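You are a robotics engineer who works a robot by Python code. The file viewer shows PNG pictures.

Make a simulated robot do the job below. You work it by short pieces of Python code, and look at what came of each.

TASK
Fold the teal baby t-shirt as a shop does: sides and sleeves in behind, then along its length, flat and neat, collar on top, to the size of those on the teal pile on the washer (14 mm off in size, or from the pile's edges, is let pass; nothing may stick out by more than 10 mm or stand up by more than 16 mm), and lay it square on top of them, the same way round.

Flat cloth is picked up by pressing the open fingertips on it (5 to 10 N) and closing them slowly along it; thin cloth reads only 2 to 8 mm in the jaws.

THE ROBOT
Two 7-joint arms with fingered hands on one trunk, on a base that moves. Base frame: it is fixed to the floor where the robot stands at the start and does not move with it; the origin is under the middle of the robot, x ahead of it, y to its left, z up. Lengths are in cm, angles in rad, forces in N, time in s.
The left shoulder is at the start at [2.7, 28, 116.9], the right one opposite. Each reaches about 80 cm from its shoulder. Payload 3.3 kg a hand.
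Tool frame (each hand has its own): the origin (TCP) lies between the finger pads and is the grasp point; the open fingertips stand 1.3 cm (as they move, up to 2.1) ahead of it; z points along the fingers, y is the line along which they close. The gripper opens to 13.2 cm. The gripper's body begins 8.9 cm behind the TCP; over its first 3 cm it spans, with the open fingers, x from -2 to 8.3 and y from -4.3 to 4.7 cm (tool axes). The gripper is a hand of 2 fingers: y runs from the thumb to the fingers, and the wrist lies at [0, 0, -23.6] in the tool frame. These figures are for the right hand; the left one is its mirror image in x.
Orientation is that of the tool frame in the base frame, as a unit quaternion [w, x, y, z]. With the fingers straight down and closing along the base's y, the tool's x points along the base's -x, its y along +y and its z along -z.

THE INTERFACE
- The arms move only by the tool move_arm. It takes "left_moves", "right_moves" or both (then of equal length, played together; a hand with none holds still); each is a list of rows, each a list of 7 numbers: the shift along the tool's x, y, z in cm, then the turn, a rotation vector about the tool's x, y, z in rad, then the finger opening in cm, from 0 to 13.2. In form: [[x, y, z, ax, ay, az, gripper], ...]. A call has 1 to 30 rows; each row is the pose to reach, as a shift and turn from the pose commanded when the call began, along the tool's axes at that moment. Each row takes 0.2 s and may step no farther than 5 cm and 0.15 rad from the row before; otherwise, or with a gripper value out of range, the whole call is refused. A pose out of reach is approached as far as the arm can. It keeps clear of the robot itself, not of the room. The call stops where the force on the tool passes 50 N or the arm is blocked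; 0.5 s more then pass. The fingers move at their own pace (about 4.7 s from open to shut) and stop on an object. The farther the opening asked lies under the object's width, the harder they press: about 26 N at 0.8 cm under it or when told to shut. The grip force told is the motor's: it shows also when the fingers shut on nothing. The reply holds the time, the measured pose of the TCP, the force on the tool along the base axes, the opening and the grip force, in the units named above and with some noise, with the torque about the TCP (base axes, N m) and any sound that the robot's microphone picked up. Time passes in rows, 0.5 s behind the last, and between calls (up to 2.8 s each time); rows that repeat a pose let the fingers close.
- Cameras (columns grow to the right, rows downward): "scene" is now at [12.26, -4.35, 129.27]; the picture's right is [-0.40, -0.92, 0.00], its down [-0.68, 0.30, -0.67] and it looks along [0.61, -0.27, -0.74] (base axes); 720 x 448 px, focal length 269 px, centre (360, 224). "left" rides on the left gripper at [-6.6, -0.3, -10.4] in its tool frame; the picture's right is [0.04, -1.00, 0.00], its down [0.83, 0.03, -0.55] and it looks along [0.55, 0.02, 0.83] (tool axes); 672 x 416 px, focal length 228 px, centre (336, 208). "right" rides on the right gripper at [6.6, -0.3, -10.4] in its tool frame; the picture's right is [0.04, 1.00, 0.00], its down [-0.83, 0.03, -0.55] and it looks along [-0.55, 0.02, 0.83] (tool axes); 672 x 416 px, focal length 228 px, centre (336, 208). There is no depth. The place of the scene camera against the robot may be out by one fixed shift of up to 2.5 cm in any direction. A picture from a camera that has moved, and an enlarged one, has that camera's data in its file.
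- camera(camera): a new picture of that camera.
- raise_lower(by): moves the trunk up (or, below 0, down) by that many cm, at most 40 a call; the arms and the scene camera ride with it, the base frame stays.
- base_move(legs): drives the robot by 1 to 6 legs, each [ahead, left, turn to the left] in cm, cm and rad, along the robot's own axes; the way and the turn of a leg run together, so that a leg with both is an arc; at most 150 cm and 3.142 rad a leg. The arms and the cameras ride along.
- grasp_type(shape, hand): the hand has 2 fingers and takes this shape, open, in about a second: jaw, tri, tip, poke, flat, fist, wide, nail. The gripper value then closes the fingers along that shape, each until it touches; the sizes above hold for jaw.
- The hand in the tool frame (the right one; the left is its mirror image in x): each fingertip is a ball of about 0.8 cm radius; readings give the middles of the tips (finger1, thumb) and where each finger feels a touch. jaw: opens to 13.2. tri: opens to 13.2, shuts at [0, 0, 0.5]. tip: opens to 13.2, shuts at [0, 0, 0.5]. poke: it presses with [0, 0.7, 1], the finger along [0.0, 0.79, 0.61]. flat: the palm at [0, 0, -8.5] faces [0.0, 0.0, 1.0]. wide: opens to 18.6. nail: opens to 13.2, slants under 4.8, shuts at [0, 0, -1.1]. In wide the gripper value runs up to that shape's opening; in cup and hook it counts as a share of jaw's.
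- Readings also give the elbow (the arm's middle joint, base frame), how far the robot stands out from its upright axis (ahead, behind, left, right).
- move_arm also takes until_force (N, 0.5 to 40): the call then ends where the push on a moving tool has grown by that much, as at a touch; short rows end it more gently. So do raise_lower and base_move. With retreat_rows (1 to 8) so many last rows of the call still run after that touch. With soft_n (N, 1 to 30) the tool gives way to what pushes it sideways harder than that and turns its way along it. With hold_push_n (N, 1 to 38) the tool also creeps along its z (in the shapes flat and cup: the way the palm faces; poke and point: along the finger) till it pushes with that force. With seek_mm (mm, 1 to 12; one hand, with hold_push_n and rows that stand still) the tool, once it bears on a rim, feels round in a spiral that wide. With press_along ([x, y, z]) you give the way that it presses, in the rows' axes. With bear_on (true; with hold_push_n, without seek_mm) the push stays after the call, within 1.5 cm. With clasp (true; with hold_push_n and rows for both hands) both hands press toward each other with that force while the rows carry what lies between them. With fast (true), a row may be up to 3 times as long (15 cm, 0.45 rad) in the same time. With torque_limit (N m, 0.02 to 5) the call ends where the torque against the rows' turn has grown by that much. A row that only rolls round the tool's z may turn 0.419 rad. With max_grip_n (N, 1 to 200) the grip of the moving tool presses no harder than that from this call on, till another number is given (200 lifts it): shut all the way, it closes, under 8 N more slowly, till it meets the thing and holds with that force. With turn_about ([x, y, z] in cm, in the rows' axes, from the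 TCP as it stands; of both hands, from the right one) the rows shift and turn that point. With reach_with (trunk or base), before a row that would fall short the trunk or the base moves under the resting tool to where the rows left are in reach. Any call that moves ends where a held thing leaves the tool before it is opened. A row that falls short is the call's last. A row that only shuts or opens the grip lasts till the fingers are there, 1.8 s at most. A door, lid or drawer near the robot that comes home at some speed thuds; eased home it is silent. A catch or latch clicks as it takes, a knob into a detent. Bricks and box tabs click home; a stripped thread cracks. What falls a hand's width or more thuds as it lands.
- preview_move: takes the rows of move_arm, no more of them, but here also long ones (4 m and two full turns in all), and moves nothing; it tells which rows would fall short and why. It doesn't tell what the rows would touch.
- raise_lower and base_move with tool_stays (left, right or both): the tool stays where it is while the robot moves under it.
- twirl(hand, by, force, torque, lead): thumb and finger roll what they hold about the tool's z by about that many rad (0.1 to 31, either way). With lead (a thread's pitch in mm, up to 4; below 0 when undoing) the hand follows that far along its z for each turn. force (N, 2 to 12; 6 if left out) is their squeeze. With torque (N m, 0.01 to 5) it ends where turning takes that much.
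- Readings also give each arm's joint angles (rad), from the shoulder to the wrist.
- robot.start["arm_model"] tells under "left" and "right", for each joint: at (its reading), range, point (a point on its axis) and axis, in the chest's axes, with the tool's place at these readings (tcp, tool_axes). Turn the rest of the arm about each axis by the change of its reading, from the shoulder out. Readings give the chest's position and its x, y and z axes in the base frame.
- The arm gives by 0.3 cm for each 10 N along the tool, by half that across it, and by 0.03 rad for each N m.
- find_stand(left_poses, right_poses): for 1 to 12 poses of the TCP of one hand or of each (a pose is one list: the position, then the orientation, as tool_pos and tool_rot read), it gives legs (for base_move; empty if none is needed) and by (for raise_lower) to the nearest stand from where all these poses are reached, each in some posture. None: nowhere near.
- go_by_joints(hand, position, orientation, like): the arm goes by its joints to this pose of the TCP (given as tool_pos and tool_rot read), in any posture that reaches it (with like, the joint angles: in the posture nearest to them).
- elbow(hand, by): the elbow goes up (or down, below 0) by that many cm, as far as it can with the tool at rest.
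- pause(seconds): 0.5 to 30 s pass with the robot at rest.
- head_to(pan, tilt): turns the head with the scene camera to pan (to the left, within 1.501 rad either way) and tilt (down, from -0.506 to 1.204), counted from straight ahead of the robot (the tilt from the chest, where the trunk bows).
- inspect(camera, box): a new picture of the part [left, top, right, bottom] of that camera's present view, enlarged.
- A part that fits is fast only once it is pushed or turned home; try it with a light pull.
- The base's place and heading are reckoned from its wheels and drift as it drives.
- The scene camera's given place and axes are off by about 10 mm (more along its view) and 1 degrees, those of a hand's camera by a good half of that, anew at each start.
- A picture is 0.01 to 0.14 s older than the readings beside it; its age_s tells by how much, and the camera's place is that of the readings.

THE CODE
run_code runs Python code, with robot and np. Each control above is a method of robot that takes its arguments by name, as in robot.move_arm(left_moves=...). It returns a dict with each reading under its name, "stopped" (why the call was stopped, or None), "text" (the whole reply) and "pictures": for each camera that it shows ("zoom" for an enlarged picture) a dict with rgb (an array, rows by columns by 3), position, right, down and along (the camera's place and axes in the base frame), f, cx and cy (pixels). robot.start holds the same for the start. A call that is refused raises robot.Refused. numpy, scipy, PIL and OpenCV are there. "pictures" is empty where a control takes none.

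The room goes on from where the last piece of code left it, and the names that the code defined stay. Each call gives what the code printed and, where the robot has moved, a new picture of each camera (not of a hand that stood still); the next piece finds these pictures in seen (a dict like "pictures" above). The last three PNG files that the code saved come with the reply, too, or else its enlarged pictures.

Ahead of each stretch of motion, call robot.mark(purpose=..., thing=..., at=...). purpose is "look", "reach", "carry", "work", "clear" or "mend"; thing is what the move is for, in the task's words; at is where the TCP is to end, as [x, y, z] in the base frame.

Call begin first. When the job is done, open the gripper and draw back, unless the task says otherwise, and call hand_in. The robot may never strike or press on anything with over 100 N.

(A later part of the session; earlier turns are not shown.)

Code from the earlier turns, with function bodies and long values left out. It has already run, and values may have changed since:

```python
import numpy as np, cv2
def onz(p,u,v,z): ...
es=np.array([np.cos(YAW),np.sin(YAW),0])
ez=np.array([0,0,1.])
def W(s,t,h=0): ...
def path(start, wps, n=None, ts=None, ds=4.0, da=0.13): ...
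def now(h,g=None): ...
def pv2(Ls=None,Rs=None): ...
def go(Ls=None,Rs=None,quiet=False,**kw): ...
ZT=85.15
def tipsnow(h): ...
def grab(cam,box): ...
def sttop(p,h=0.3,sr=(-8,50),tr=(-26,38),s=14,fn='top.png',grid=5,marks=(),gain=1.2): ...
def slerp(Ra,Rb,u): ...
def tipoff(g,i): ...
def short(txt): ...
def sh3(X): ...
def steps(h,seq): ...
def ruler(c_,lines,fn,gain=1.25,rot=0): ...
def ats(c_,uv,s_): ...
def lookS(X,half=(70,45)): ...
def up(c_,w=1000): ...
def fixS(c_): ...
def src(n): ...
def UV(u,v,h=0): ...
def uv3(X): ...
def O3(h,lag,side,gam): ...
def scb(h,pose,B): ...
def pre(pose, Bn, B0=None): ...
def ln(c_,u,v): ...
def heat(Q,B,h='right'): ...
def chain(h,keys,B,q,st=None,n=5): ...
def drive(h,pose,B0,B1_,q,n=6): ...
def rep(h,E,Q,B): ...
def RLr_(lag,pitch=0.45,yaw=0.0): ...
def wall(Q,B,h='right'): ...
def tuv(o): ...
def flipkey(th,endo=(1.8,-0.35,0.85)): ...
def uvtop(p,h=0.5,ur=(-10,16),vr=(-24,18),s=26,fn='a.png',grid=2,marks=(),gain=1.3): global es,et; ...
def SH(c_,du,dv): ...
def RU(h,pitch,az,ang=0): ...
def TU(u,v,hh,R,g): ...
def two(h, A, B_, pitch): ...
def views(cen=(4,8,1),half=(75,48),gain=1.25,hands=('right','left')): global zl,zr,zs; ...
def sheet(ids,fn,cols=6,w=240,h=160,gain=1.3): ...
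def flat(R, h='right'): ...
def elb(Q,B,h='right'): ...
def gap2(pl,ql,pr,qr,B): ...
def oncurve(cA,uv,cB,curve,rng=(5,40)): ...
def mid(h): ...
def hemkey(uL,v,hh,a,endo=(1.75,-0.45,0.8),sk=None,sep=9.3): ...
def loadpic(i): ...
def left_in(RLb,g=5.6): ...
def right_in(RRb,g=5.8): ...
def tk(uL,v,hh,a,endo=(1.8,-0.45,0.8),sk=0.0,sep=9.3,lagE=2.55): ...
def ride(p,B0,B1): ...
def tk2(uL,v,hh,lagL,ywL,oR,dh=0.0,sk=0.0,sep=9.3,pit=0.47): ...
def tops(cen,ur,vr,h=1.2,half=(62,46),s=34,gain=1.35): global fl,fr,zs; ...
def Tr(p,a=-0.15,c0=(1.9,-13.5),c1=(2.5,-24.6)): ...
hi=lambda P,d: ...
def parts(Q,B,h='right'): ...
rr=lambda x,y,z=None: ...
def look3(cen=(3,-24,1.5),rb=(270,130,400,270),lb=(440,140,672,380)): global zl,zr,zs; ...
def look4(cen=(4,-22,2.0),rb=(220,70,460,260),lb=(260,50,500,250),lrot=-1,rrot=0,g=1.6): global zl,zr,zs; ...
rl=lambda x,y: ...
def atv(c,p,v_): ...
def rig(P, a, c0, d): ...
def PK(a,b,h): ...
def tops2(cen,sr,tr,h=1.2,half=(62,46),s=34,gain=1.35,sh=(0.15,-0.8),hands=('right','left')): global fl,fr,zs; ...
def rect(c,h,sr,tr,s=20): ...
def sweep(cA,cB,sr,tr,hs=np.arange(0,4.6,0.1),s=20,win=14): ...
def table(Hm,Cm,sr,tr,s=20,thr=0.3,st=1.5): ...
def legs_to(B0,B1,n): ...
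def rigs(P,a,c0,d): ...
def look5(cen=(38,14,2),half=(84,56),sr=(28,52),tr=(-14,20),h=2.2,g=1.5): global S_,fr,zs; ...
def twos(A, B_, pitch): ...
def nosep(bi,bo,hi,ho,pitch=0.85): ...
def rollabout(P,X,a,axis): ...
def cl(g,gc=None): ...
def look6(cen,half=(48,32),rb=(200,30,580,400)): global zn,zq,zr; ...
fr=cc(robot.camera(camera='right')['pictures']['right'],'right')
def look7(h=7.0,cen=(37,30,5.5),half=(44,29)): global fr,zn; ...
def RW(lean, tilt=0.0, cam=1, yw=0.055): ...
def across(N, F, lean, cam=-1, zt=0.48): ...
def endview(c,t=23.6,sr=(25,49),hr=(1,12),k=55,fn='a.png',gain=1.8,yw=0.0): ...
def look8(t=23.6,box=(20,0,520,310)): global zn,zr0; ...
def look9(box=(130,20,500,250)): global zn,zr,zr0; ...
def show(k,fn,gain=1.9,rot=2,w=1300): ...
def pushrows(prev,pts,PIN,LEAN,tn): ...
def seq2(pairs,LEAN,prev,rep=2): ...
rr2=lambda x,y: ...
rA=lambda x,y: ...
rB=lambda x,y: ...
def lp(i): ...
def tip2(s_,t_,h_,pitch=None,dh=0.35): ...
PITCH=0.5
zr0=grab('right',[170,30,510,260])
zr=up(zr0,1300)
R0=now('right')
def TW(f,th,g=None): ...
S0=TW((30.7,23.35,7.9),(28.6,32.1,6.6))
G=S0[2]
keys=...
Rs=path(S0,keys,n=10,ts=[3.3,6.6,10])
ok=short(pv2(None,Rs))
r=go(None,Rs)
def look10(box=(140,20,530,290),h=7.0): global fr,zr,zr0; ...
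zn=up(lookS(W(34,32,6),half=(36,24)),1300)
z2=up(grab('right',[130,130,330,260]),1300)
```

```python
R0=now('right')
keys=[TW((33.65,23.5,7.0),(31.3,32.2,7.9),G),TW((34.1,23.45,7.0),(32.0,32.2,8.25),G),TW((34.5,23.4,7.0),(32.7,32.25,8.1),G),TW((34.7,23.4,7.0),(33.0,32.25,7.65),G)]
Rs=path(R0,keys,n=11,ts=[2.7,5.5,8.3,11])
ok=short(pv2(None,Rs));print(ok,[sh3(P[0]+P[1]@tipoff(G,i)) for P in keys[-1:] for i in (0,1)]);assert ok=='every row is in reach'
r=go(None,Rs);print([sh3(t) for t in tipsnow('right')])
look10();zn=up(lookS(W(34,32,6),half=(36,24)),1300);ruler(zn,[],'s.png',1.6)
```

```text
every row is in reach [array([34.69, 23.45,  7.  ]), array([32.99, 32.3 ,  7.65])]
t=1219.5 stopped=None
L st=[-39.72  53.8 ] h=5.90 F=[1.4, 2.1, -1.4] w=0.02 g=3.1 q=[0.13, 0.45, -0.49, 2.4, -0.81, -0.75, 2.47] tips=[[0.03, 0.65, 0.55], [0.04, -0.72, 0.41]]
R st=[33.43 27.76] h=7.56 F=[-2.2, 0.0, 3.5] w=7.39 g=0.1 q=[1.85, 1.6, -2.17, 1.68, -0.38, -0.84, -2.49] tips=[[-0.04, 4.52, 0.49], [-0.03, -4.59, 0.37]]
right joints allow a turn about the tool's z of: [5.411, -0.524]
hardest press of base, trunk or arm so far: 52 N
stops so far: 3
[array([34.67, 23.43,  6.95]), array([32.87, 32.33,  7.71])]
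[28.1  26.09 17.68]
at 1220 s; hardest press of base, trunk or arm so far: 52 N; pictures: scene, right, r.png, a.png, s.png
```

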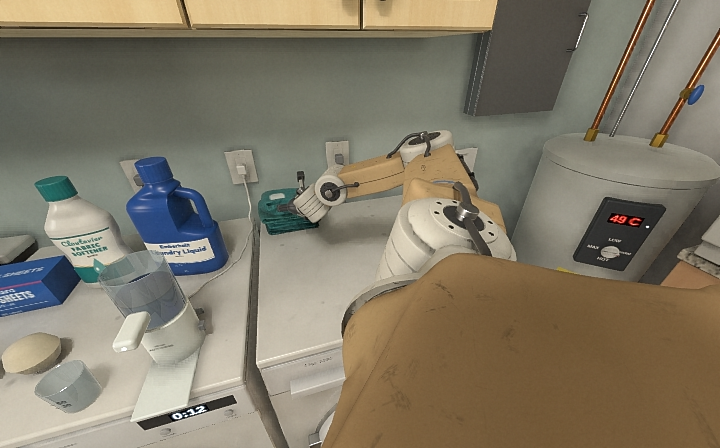

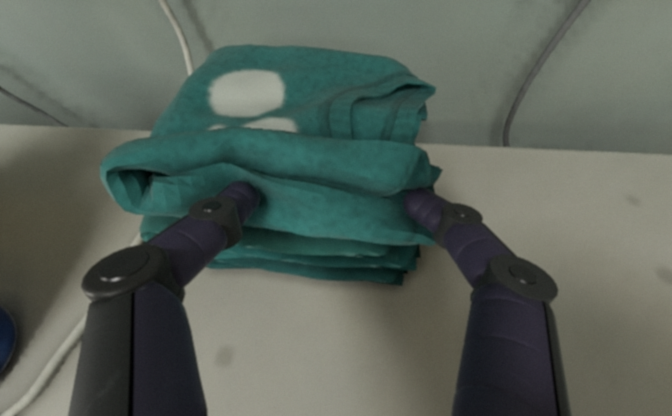

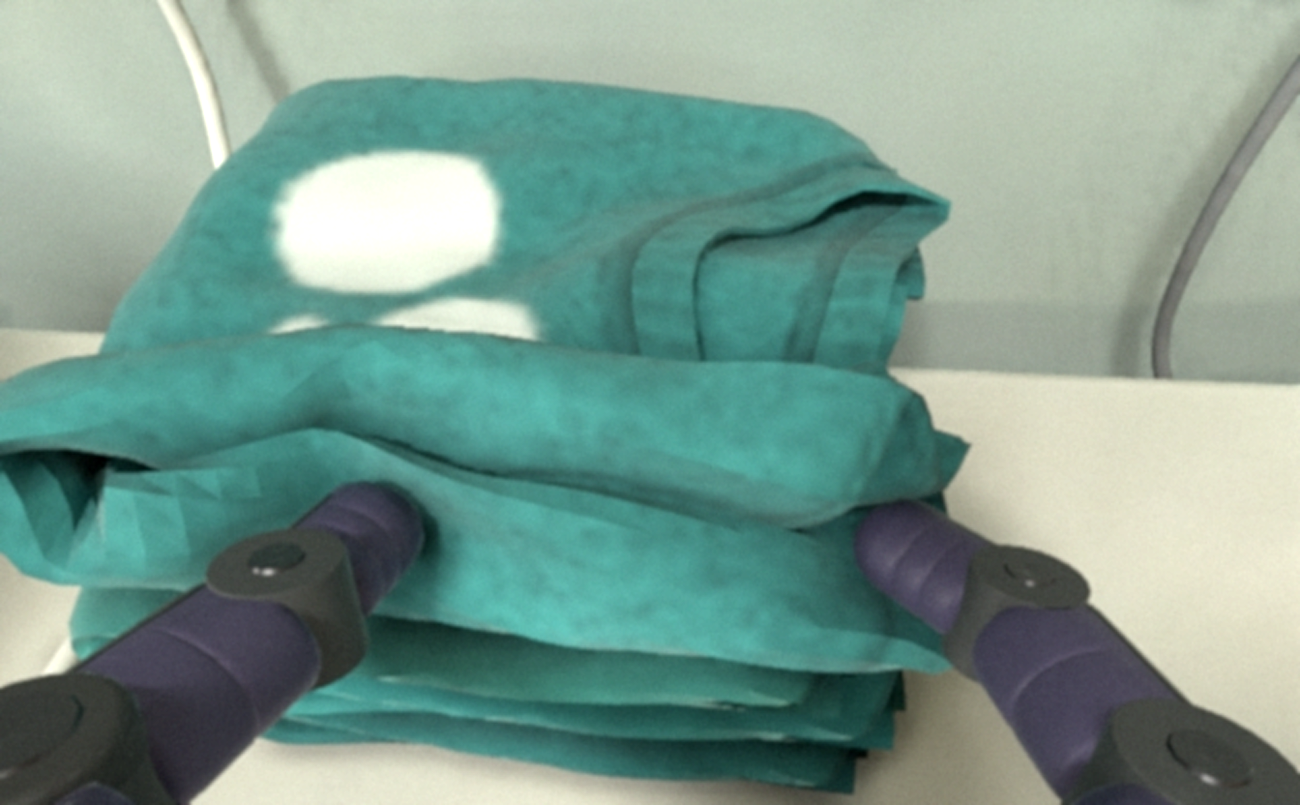

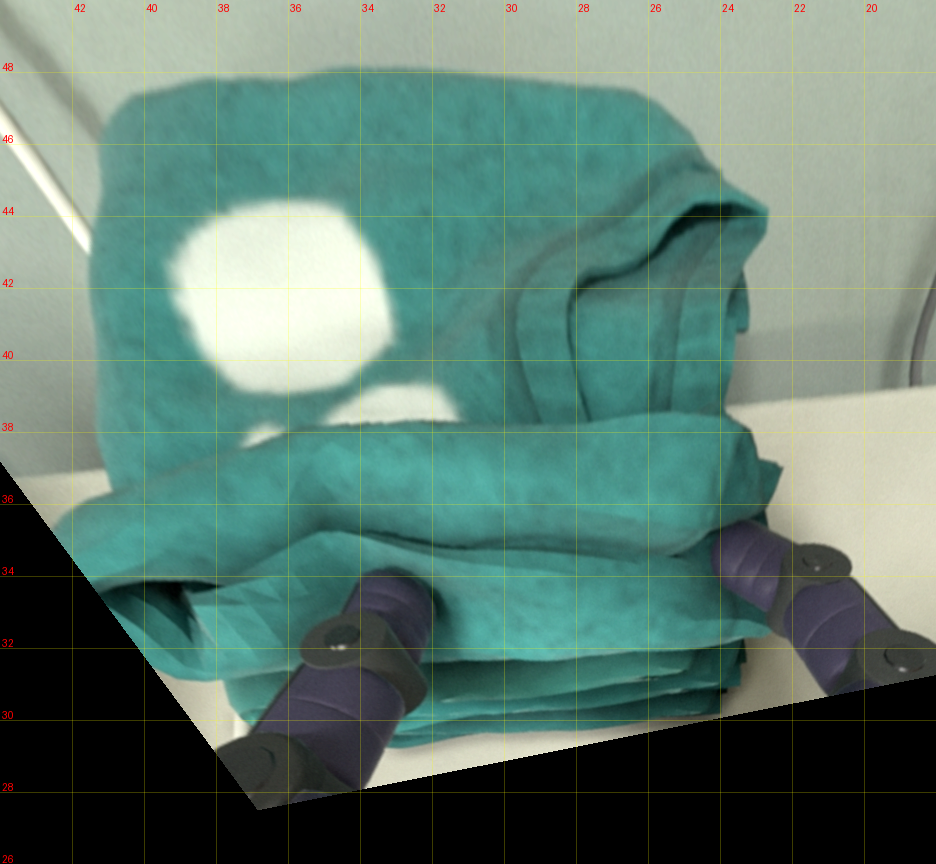

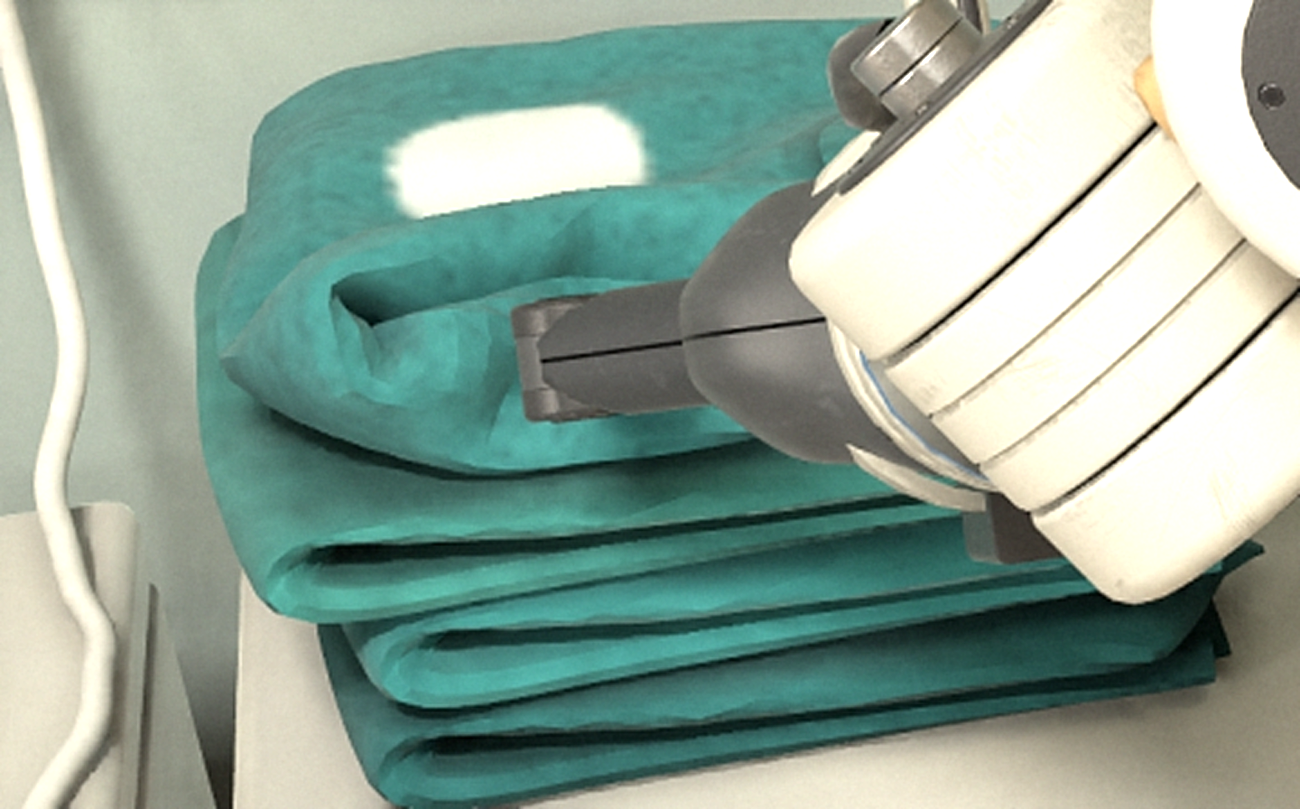

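```python
R0=now('right')
Rs=[(R0[0]+dh*ez+ds*es,R0[1],G) for dh,ds in [(0.3,-0.1),(0.65,-0.25),(1.0,-0.55),(1.3,-1.1),(1.55,-1.9),(1.7,-2.9),(1.75,-3.9),(1.75,-4.8),(1.75,-5.4)]]
ok=short(pv2(None,Rs));print(ok);assert ok=='every row is in reach'
robot.mark(purpose='clear',thing='folded teal baby t-shirt (near side)',at=[float(x) for x in Rs[-1][0]])
r=go(None,Rs);print([sh3(t) for t in tipsnow('right')])
look10(box=(140,0,530,270));zn=up(lookS(W(34,32,6),half=(36,24)),1300);ruler(zn,[],'s.png',1.6)
```

```text
every row is in reach
t=1222.4 stopped=None
L st=[-39.71  53.8 ] h=5.91 F=[1.3, 2.2, -1.5] w=0.02 g=3.1 q=[0.13, 0.46, -0.49, 2.4, -0.81, -0.75, 2.48] tips=[[0.03, 0.65, 0.55], [0.04, -0.72, 0.41]]
R st=[28.1  27.74] h=9.22 F=[-0.1, 0.2, 0.6] w=7.37 g=0.2 q=[1.87, 1.69, -2.08, 1.94, -0.6, -1.02, -2.37] tips=[[-0.04, 4.52, 0.49], [-0.05, -4.67, 0.48]]
right joints allow a turn about the tool's z of: [5.585, -0.698]
hardest press of base, trunk or arm so far: 52 N
stops so far: 3
[array([29.33, 23.41,  8.6 ]), array([27.62, 32.41,  9.31])]
[22.8  26.07 19.34]
at 1222 s; hardest press of base, trunk or arm so far: 52 N; pictures: scene, right, r.png, a.png, s.png
```

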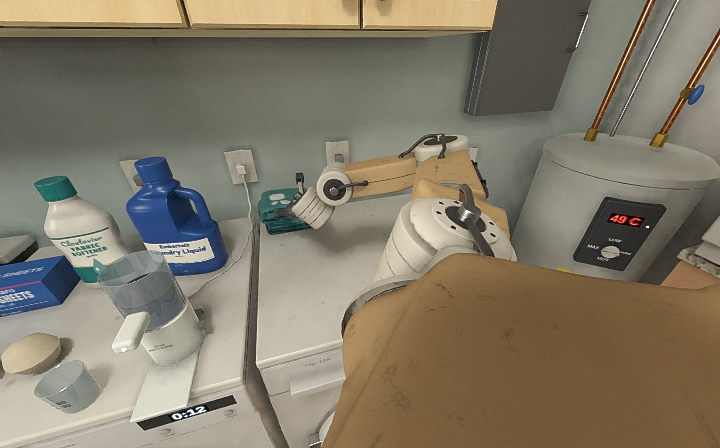

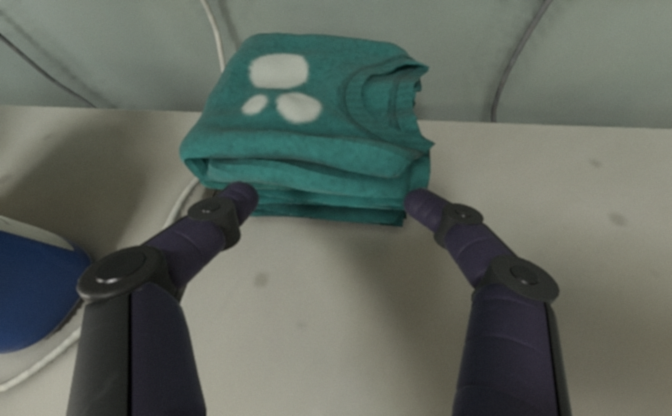

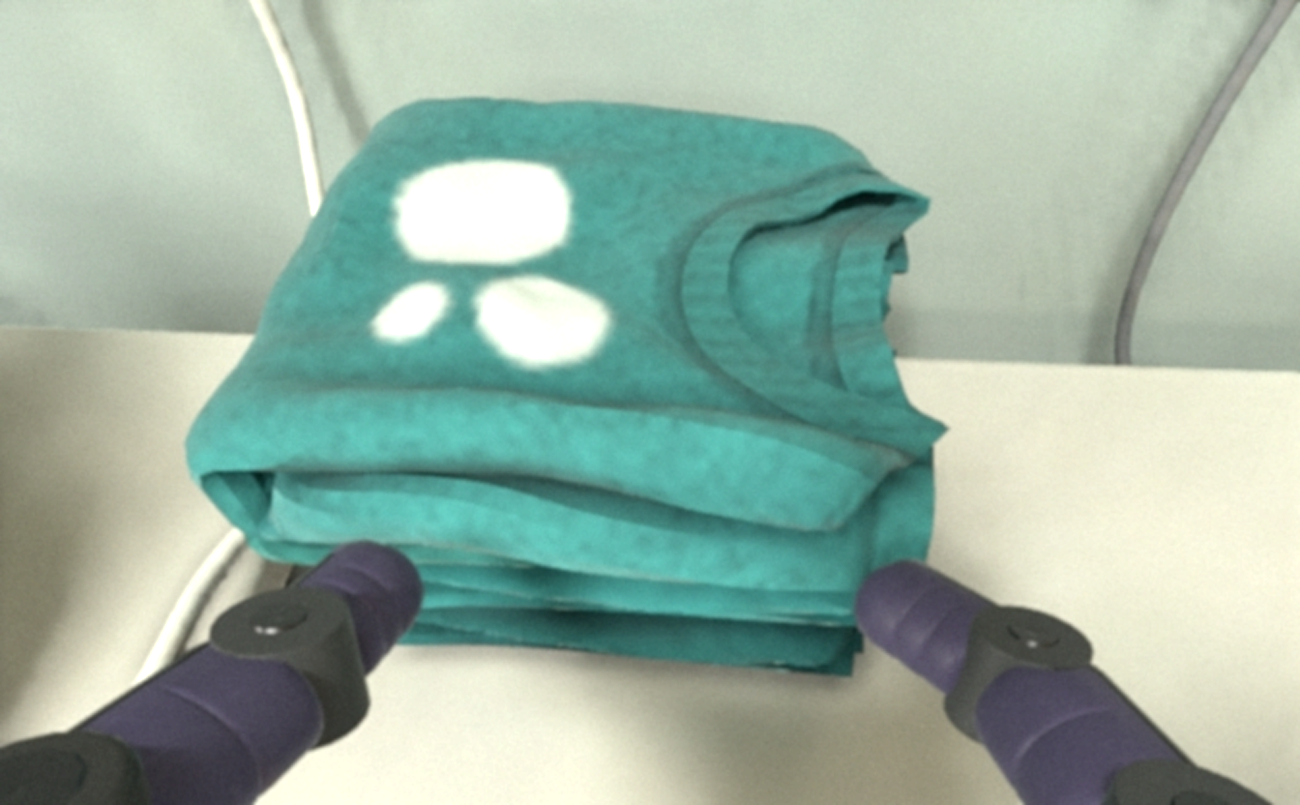

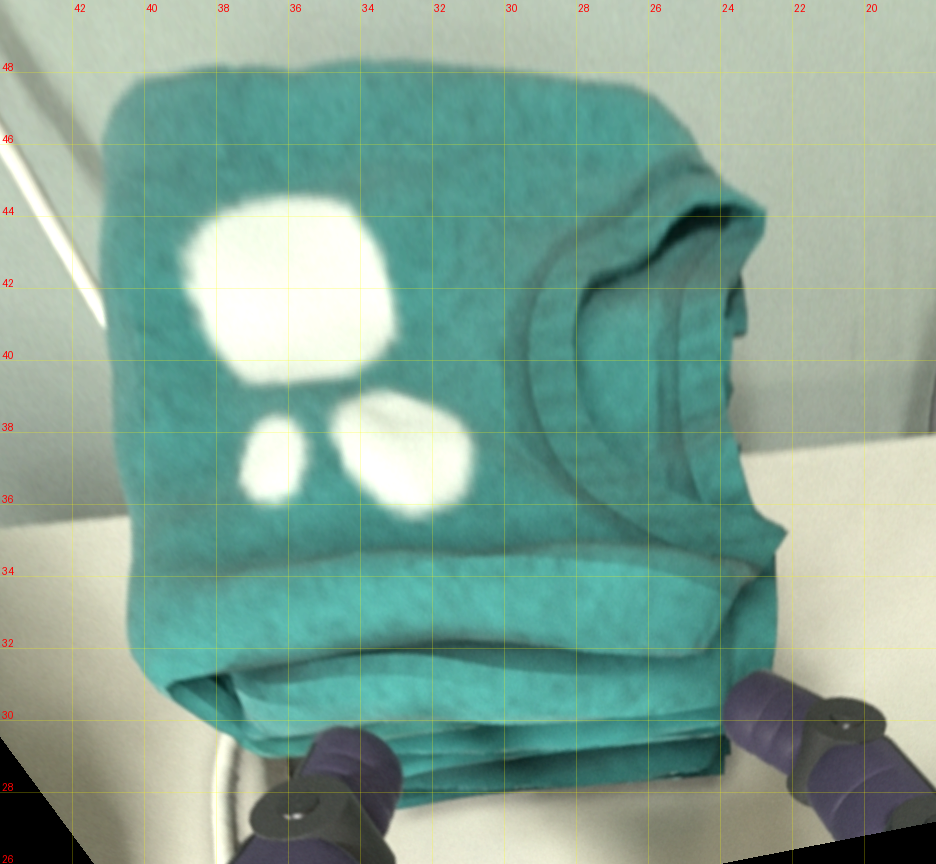

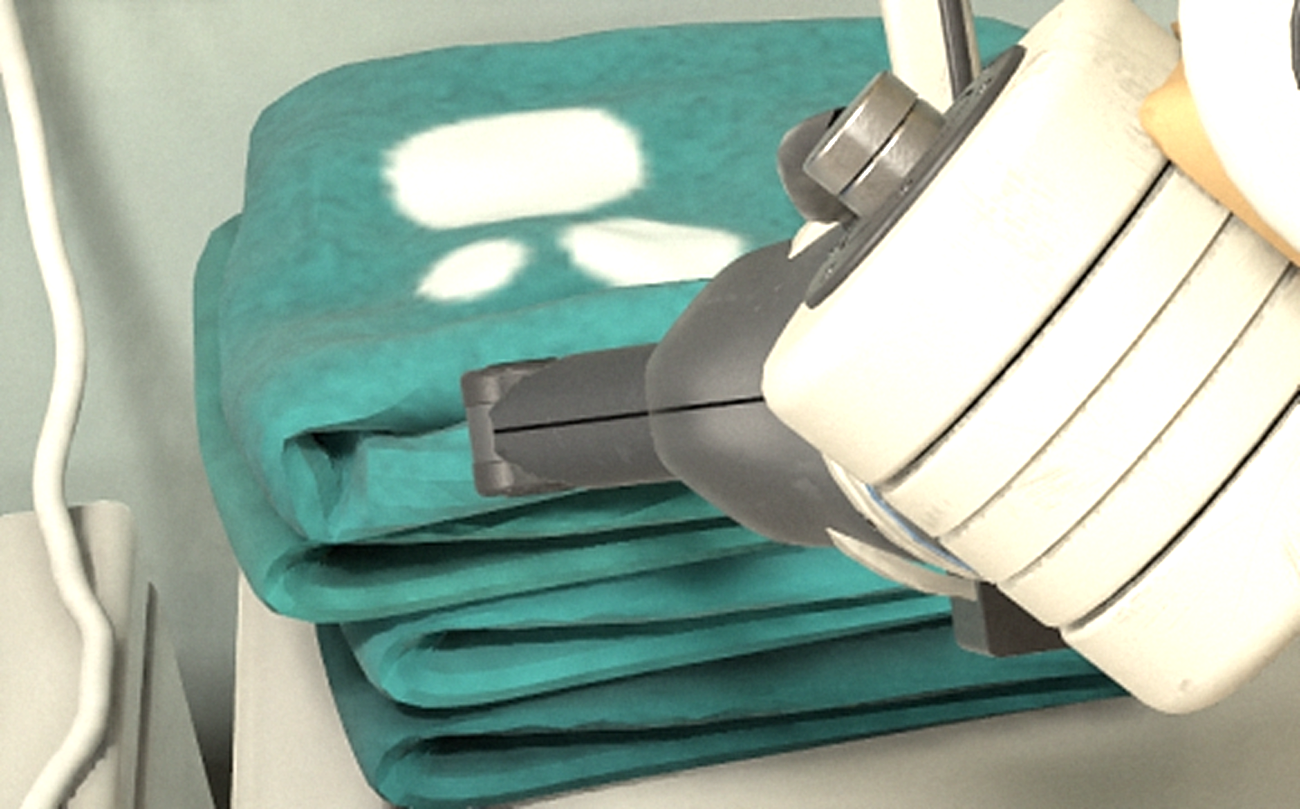

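```python
zside=grab('right',[160,10,470,235]);R0=now('right');PITCH=0.95
V=TW((33.3,26.5,12.6),(32.6,33.5,12.6));V=(V[0],V[1],5.4)
Rs=path(R0,[(0.5*(R0[0]+V[0])+0.9*ez-0.8*es,slerp(R0[1],V[1],0.5),6.4),V],n=8,ts=[4,8])
ok=short(pv2(None,Rs));print(ok,steps('right',Rs));assert ok=='every row is in reach'
robot.mark(purpose='reach',thing='folded teal baby t-shirt (near ridge)',at=[float(x) for x in V[0]-3.5*ez])
r=go(None,Rs);print([sh3(t) for t in tipsnow('right')])
def look11(box=(170,20,500,330),h=7.0):
    global ztop,zn
    ztop=grab('right',list(box));sttop(ztop,h=h,sr=(26,50),tr=(18,44),s=38,fn='a.png',grid=2,gain=1.6);print(sh3(ztop['position']))
    zn=up(lookS(W(37,31,5.5),half=(40,27)),1300);ruler(zn,[],'s.png',1.6)
look11()
sr=(29,47.5);tr=(21.5,42)
Hm,Cm=sweep(ztop,zside,sr,tr,hs=np.arange(5.5,11.1,0.08),win=10);table(Hm,Cm,sr,tr,thr=0.45,st=1.0)
```

```text
every row is in reach (np.float64(0.98), np.float64(0.057))
t=1224.7 stopped=None
L st=[-39.71  53.79] h=5.92 F=[1.3, 2.0, -1.6] w=0.04 g=3.2 q=[0.12, 0.46, -0.48, 2.4, -0.81, -0.75, 2.47] tips=[[0.03, 0.65, 0.55], [0.04, -0.72, 0.41]]
R st=[32.68 29.99] h=13.05 F=[-0.3, 0.1, 0.4] w=5.40 g=0.0 q=[2.03, 1.24, -1.89, 1.14, -1.3, -0.39, -2.31] tips=[[-0.08, 3.43, 0.45], [-0.04, -3.65, 0.45]]
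right joints allow a turn about the tool's z of: [5.411, -0.698]
hardest press of base, trunk or arm so far: 52 N
stops so far: 3
[array([33.23, 26.6 , 12.64]), array([32.54, 33.64, 12.66])]
[32.1  30.07 24.57]
       41.0  40.0  39.0  38.0  37.0  36.0  35.0  34.0  33.0  32.0  31.0  30.0  29.0  28.0  27.0  26.0  25.0  24.0  23.0  22.0
 46.5     .   7.2   7.5   7.6   7.6   5.6     .  10.6  10.7  10.7  10.7  10.6  10.6  10.5  10.5  10.5  10.5  10.4  10.4  10.4
 45.5     .  10.8  10.9  10.9  10.9  10.9  10.9  10.8  10.8  10.7  10.7  10.6  10.6  10.5  10.5  10.5  10.5  10.4  10.4  10.4
 44.5  11.0  11.0  11.0  10.9  10.9  10.9  10.9  10.8  10.8  10.7  10.7  10.6  10.6  10.5  10.5  10.5  10.5  10.5  10.5  10.5
 43.5  11.0  11.0  11.0  10.9  10.9  10.9  10.9  10.8  10.8  10.7  10.7   8.1   7.9   7.7   7.7   7.7   7.8     .     .     .
 42.5  11.0  11.0  11.0   8.5  10.9  10.9   8.1   8.1   8.2   8.3   8.2   8.0   7.9   7.8   7.7   7.7   7.9   7.9     .     .
 41.5  11.0  10.2     .   8.5   8.5   8.3   8.1   8.1   8.1   8.2   8.1   8.0   8.0   7.9   8.9   7.6   7.9   7.9   6.9   6.5
 40.5  11.0  10.9   6.1   8.5   8.5   8.4   6.9   8.1   8.1   8.0   8.0   8.0   8.1   8.1   9.0   7.7   7.7     .   6.9   6.9
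 39.5     .     .   6.9   8.5   8.4   8.1   8.1   8.1   7.9   7.8   7.8   7.9   8.0   8.1   8.1   7.7   7.7     .   7.3   7.1
 38.5   9.8     .     .   8.5   8.0   8.1   8.1   8.1   8.0   7.7   7.7   7.8   7.8   8.3   7.3   7.5   7.3  10.9   8.0   5.5
 37.5  10.1     .     .   8.2   8.1   8.1   8.2   8.2   8.1   7.7   7.7   7.7   7.7   7.5   7.3   7.2   7.3     .   6.1   6.1
 36.5  11.0  11.0     .   8.1   8.1   8.1   8.3   8.4   8.2   7.9   7.8   7.8   7.6   7.5   7.5   7.4   7.5   7.3   7.1   6.9
 35.5     .     .     .   8.0   8.0   8.1   8.3   8.4   8.2   7.9   7.8   7.8   7.7   7.5   7.5   7.6   7.6   7.5   7.5   7.4
 34.5   7.2   7.4   6.3   6.5   8.2   8.1   6.6   5.5     .     .     .     .   8.1   7.8     .   7.8   7.6   7.6  11.0   9.2
 33.5   7.6   7.8   7.8   6.5     .     .     .   5.5     .   8.9   8.9   9.2     .     .     .     .     .  10.8     .     .
 32.5  11.0  10.8   5.8   5.6     .     .  10.5   5.7   9.0   9.0   9.1   9.3   5.5   9.3   9.5   9.7   5.6     .     .   5.6
 31.5  11.0  10.1  10.6     .     .     .     .   5.7   8.4   8.4   8.3   8.2   8.1   8.0   7.8   7.8   5.7     .     .   5.7
 30.5   7.6   9.5     .     .     .     .  10.9   8.2   8.5   8.4   8.1   8.0  10.7  10.9   7.9   7.8   7.6     .     .     .
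 29.5     .     .     .     .     .     .  10.9  11.0   8.4   8.7   8.5   8.6   8.5   7.8   8.0     .     .     .   9.9     .
at 1225 s; hardest press of base, trunk or arm so far: 52 N; pictures: scene, right, a.png, s.png
```

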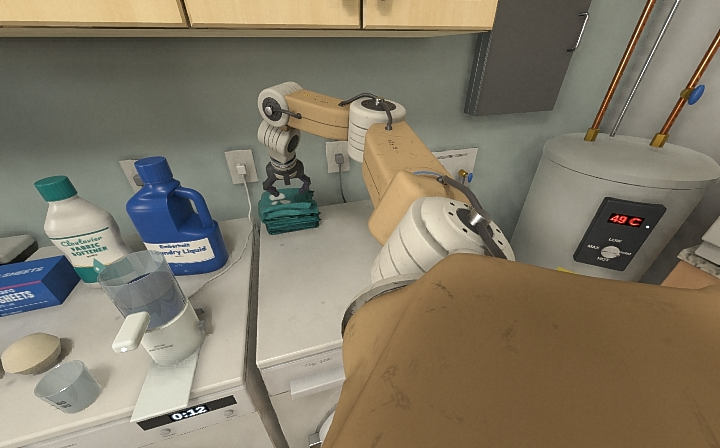

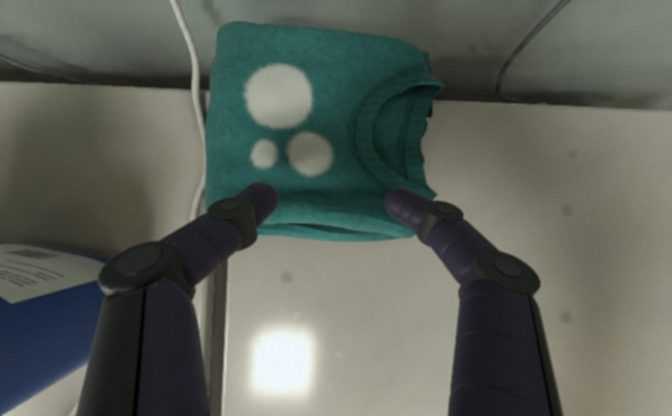

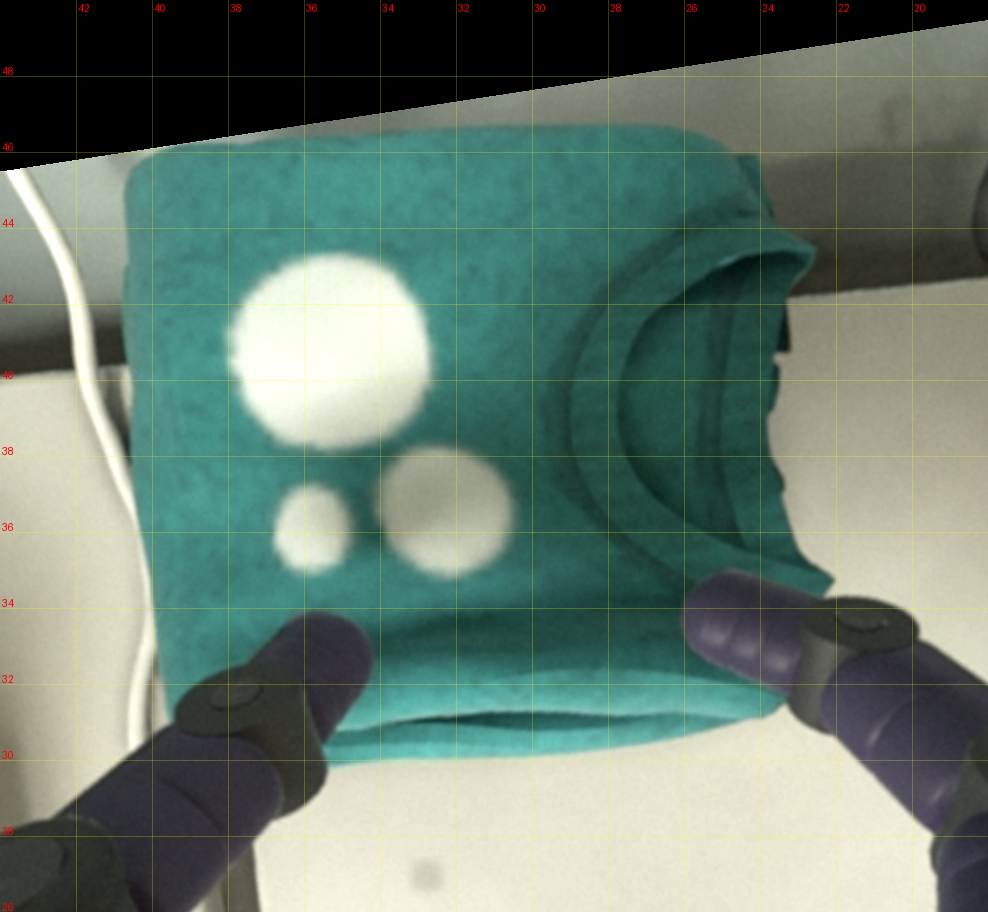

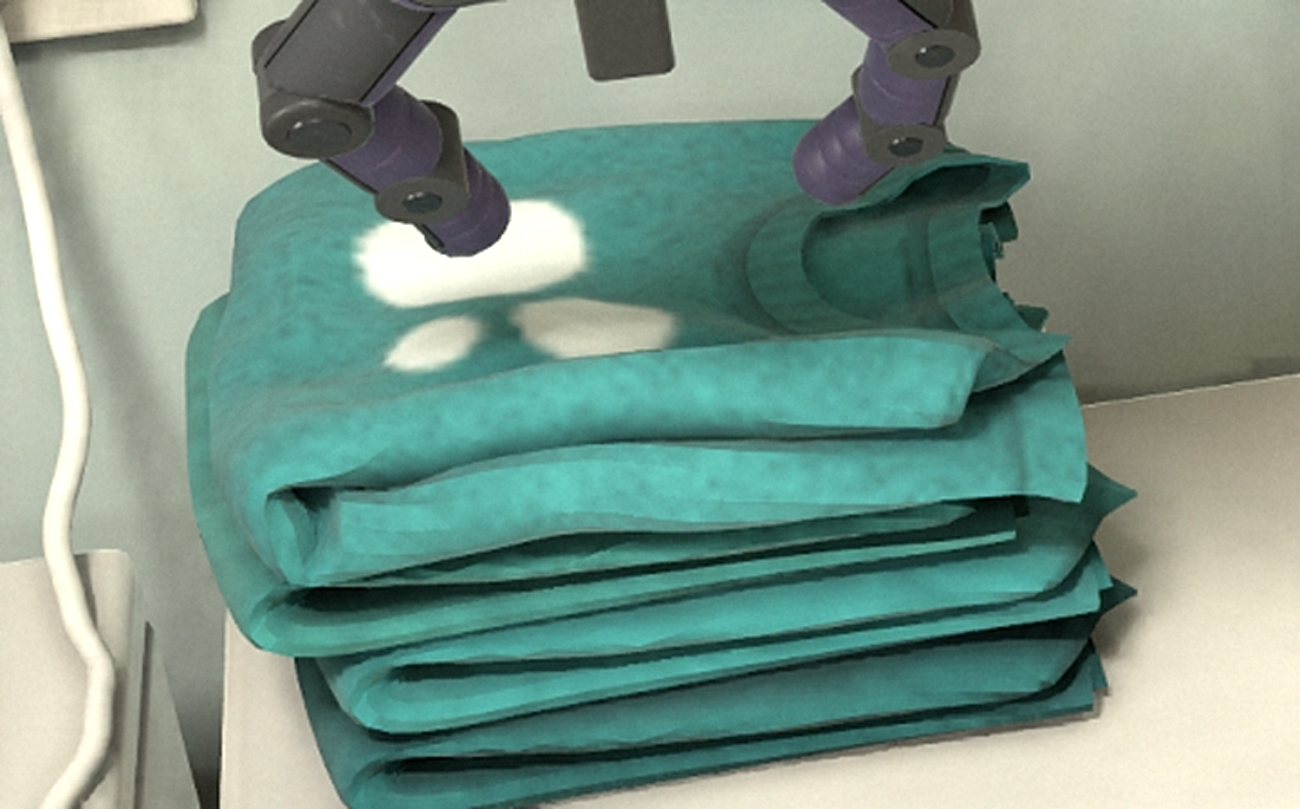

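```python
R0=now('right');PITCH=0.95
def PR(ds,h_): 
    P=TW((32.35+ds,25.7,h_),(32.15+ds,28.85,h_+0.1));return (P[0],P[1],1.5)
Rs=path(R0,[PR(-0.15,11.0),PR(0,10.0),PR(0.3,9.0),PR(0.45,8.4)],n=12,ts=[6,8,10,12])
ok=short(pv2(None,Rs));print(ok);assert ok=='every row is in reach'
robot.mark(purpose='work',thing='folded teal baby t-shirt (press the near shoulder flat)',at=[float(x) for x in PR(0.5,7.7)[0]])
r=go(None,Rs,quiet=True);print([sh3(t) for t in tipsnow('right')],r['right_ft_force'],r['right_width'])
r=go(None,[PR(0.5,h_) for h_ in (8.2,8.0,7.85,7.7,7.55,7.4,7.25,7.1)],until_force=2.5);print([sh3(t) for t in tipsnow('right')])
look11(box=(130,0,500,300))
```

```text
every row is in reach
[array([32.74, 26.27,  8.37]), array([32.52, 28.38,  8.59])] [-0.3, 0.3, 0.8] 1.04
t=1229.5 stopped=stopped in row 8 (right hand): the force on the tool changed by as much as was asked; the commanded pose now lies on the row's line, as far along as the tool got
L st=[-39.68  53.82] h=5.91 F=[1.5, 2.1, -1.4] w=0.00 g=2.8 q=[0.13, 0.45, -0.49, 2.4, -0.81, -0.75, 2.47] tips=[[-0.03, 0.55, 0.55], [0.04, -0.72, 0.41]]
R st=[32.44 27.26] h=8.04 F=[-0.5, 0.5, 2.8] w=0.84 g=0.6 q=[1.92, 1.37, -1.9, 1.26, -1.17, -0.41, -2.25] tips=[[0.0, 1.02, 0.48], [-0.06, -1.18, 0.42]]
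right joints allow a turn about the tool's z of: [5.236, -0.698]
hardest press of base, trunk or arm so far: 52 N
stops so far: 3
stopped in row 8 (right hand): the force on the tool changed by as much as was asked; the commanded pose now lies on the row's line, as far along as the tool got
[array([32.79, 26.27,  7.61]), array([32.56, 28.46,  7.7 ])]
[31.91 26.96 19.55]
at 1230 s; hardest press of base, trunk or arm so far: 52 N; pictures: scene, right, a.png, s.png
```

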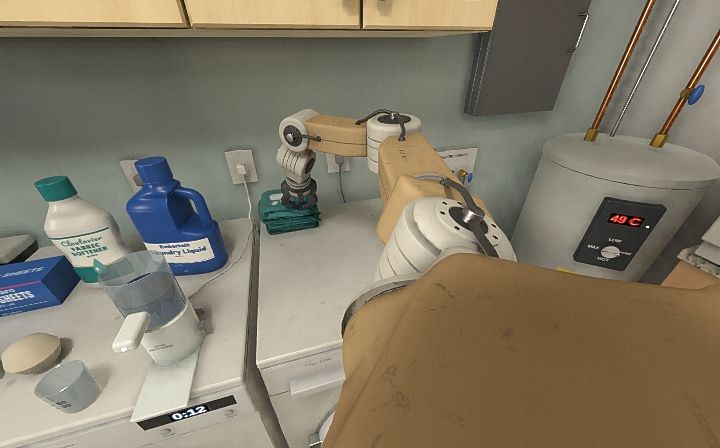

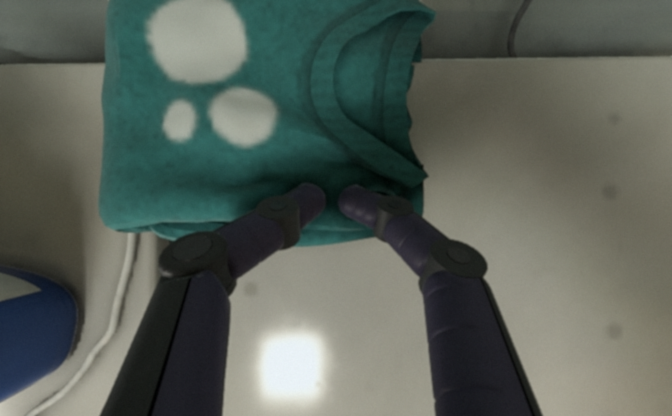

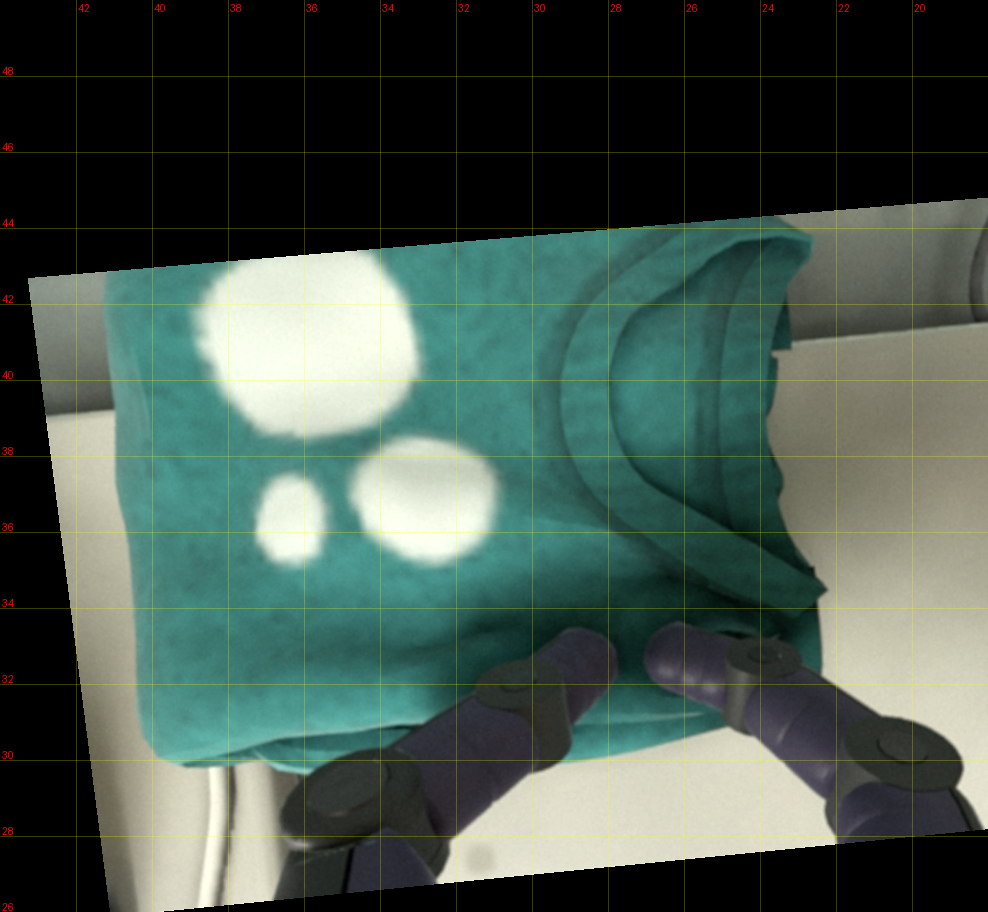

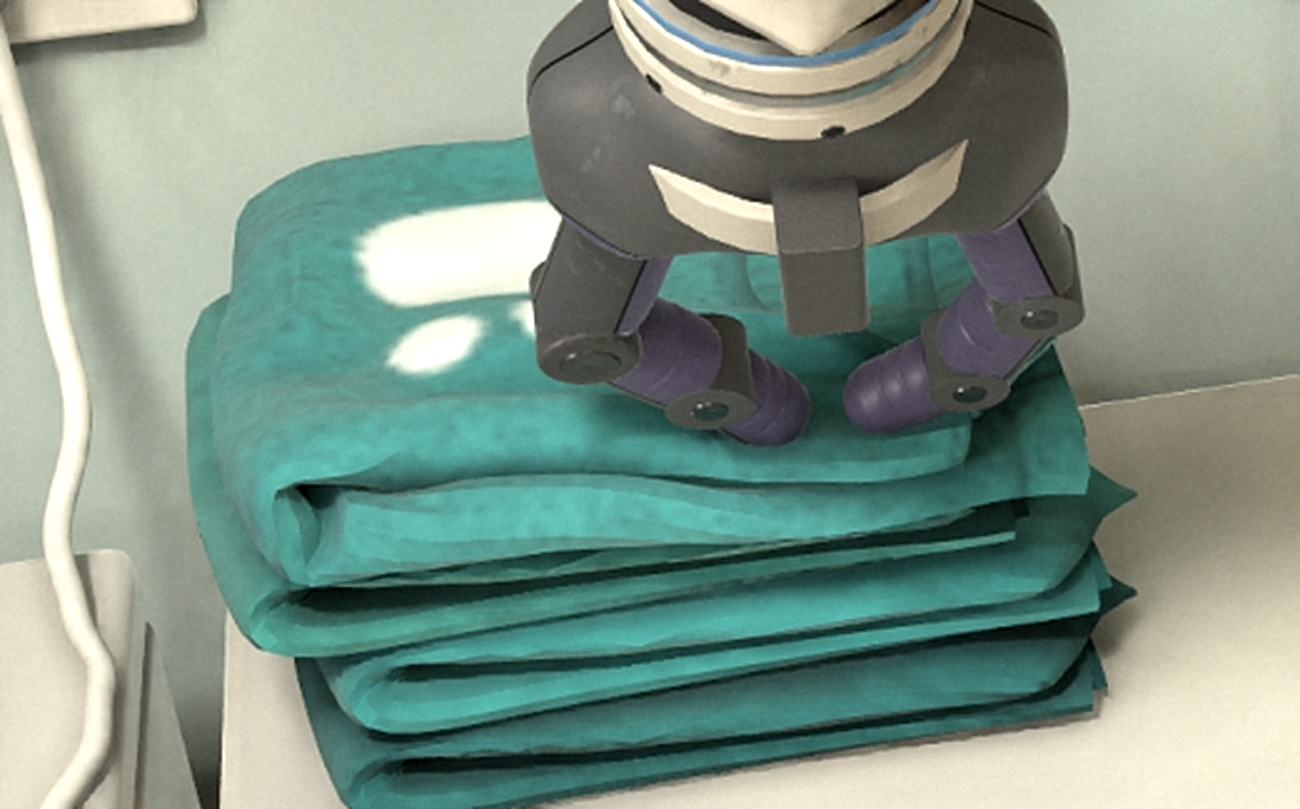

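```python
R0=now('right');PITCH=0.78
def PD(ds,h_,g=4.7): 
    P=TW((32.7+ds,27.0,h_),(32.15+ds,33.3,h_+0.05));return (P[0],P[1],g)
Rs=path(R0,[(R0[0]+1.3*ez,R0[1],1.6),PD(0,9.7,4.0),PD(0,9.2),PD(0,8.4)],n=11,ts=[2.5,6.5,8.5,11]);Rs=[(p,R,max(g,1.6)) for p,R,g in Rs]
ok=short(pv2(None,Rs+[PD(2,7.5)]));print(ok);assert ok=='every row is in reach'
robot.mark(purpose='work',thing='folded teal baby t-shirt (slide the near side in)',at=[float(x) for x in PD(1.5,7.6)[0]])
r=go(None,Rs,quiet=True);print([sh3(t) for t in tipsnow('right')],r['right_ft_force'],r['right_width'])
r=go(None,[PD(0,h_) for h_ in (8.2,8.0,7.85,7.7,7.55,7.4,7.25,7.1,6.95)],until_force=2.2);print([sh3(t) for t in tipsnow('right')])
look11(box=(100,0,520,300));zA=ztop
```

```text
every row is in reach
[array([32.7 , 26.98,  8.35]), array([32.15, 33.32,  8.42])] [-0.3, 0.4, 1.1] 4.83
t=1234.2 stopped=stopped in row 7 (right hand): the force on the tool changed by as much as was asked; the commanded pose now lies on the row's line, as far along as the tool got
L st=[-39.7   53.82] h=5.91 F=[1.4, 2.2, -1.4] w=0.00 g=3.0 q=[0.13, 0.45, -0.49, 2.4, -0.81, -0.75, 2.47] tips=[[0.02, 0.71, 0.46], [0.04, -0.72, 0.41]]
R st=[32.09 30.12] h=7.96 F=[-0.1, 0.7, 3.3] w=4.46 g=0.0 q=[1.85, 1.35, -1.92, 1.44, -1.07, -0.63, -2.13] tips=[[0.09, 3.09, 0.56], [0.06, -3.18, 0.58]]
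right joints allow a turn about the tool's z of: [5.236, -0.873]
hardest press of base, trunk or arm so far: 52 N
stops so far: 3
stopped in row 7 (right hand): the force on the tool changed by as much as was asked; the commanded pose now lies on the row's line, as far along as the tool got
[array([32.82, 27.08,  7.61]), array([32.27, 33.33,  7.61])]
[29.59 29.95 19.24]
at 1234 s; hardest press of base, trunk or arm so far: 52 N; pictures: scene, right, a.png, s.png
```

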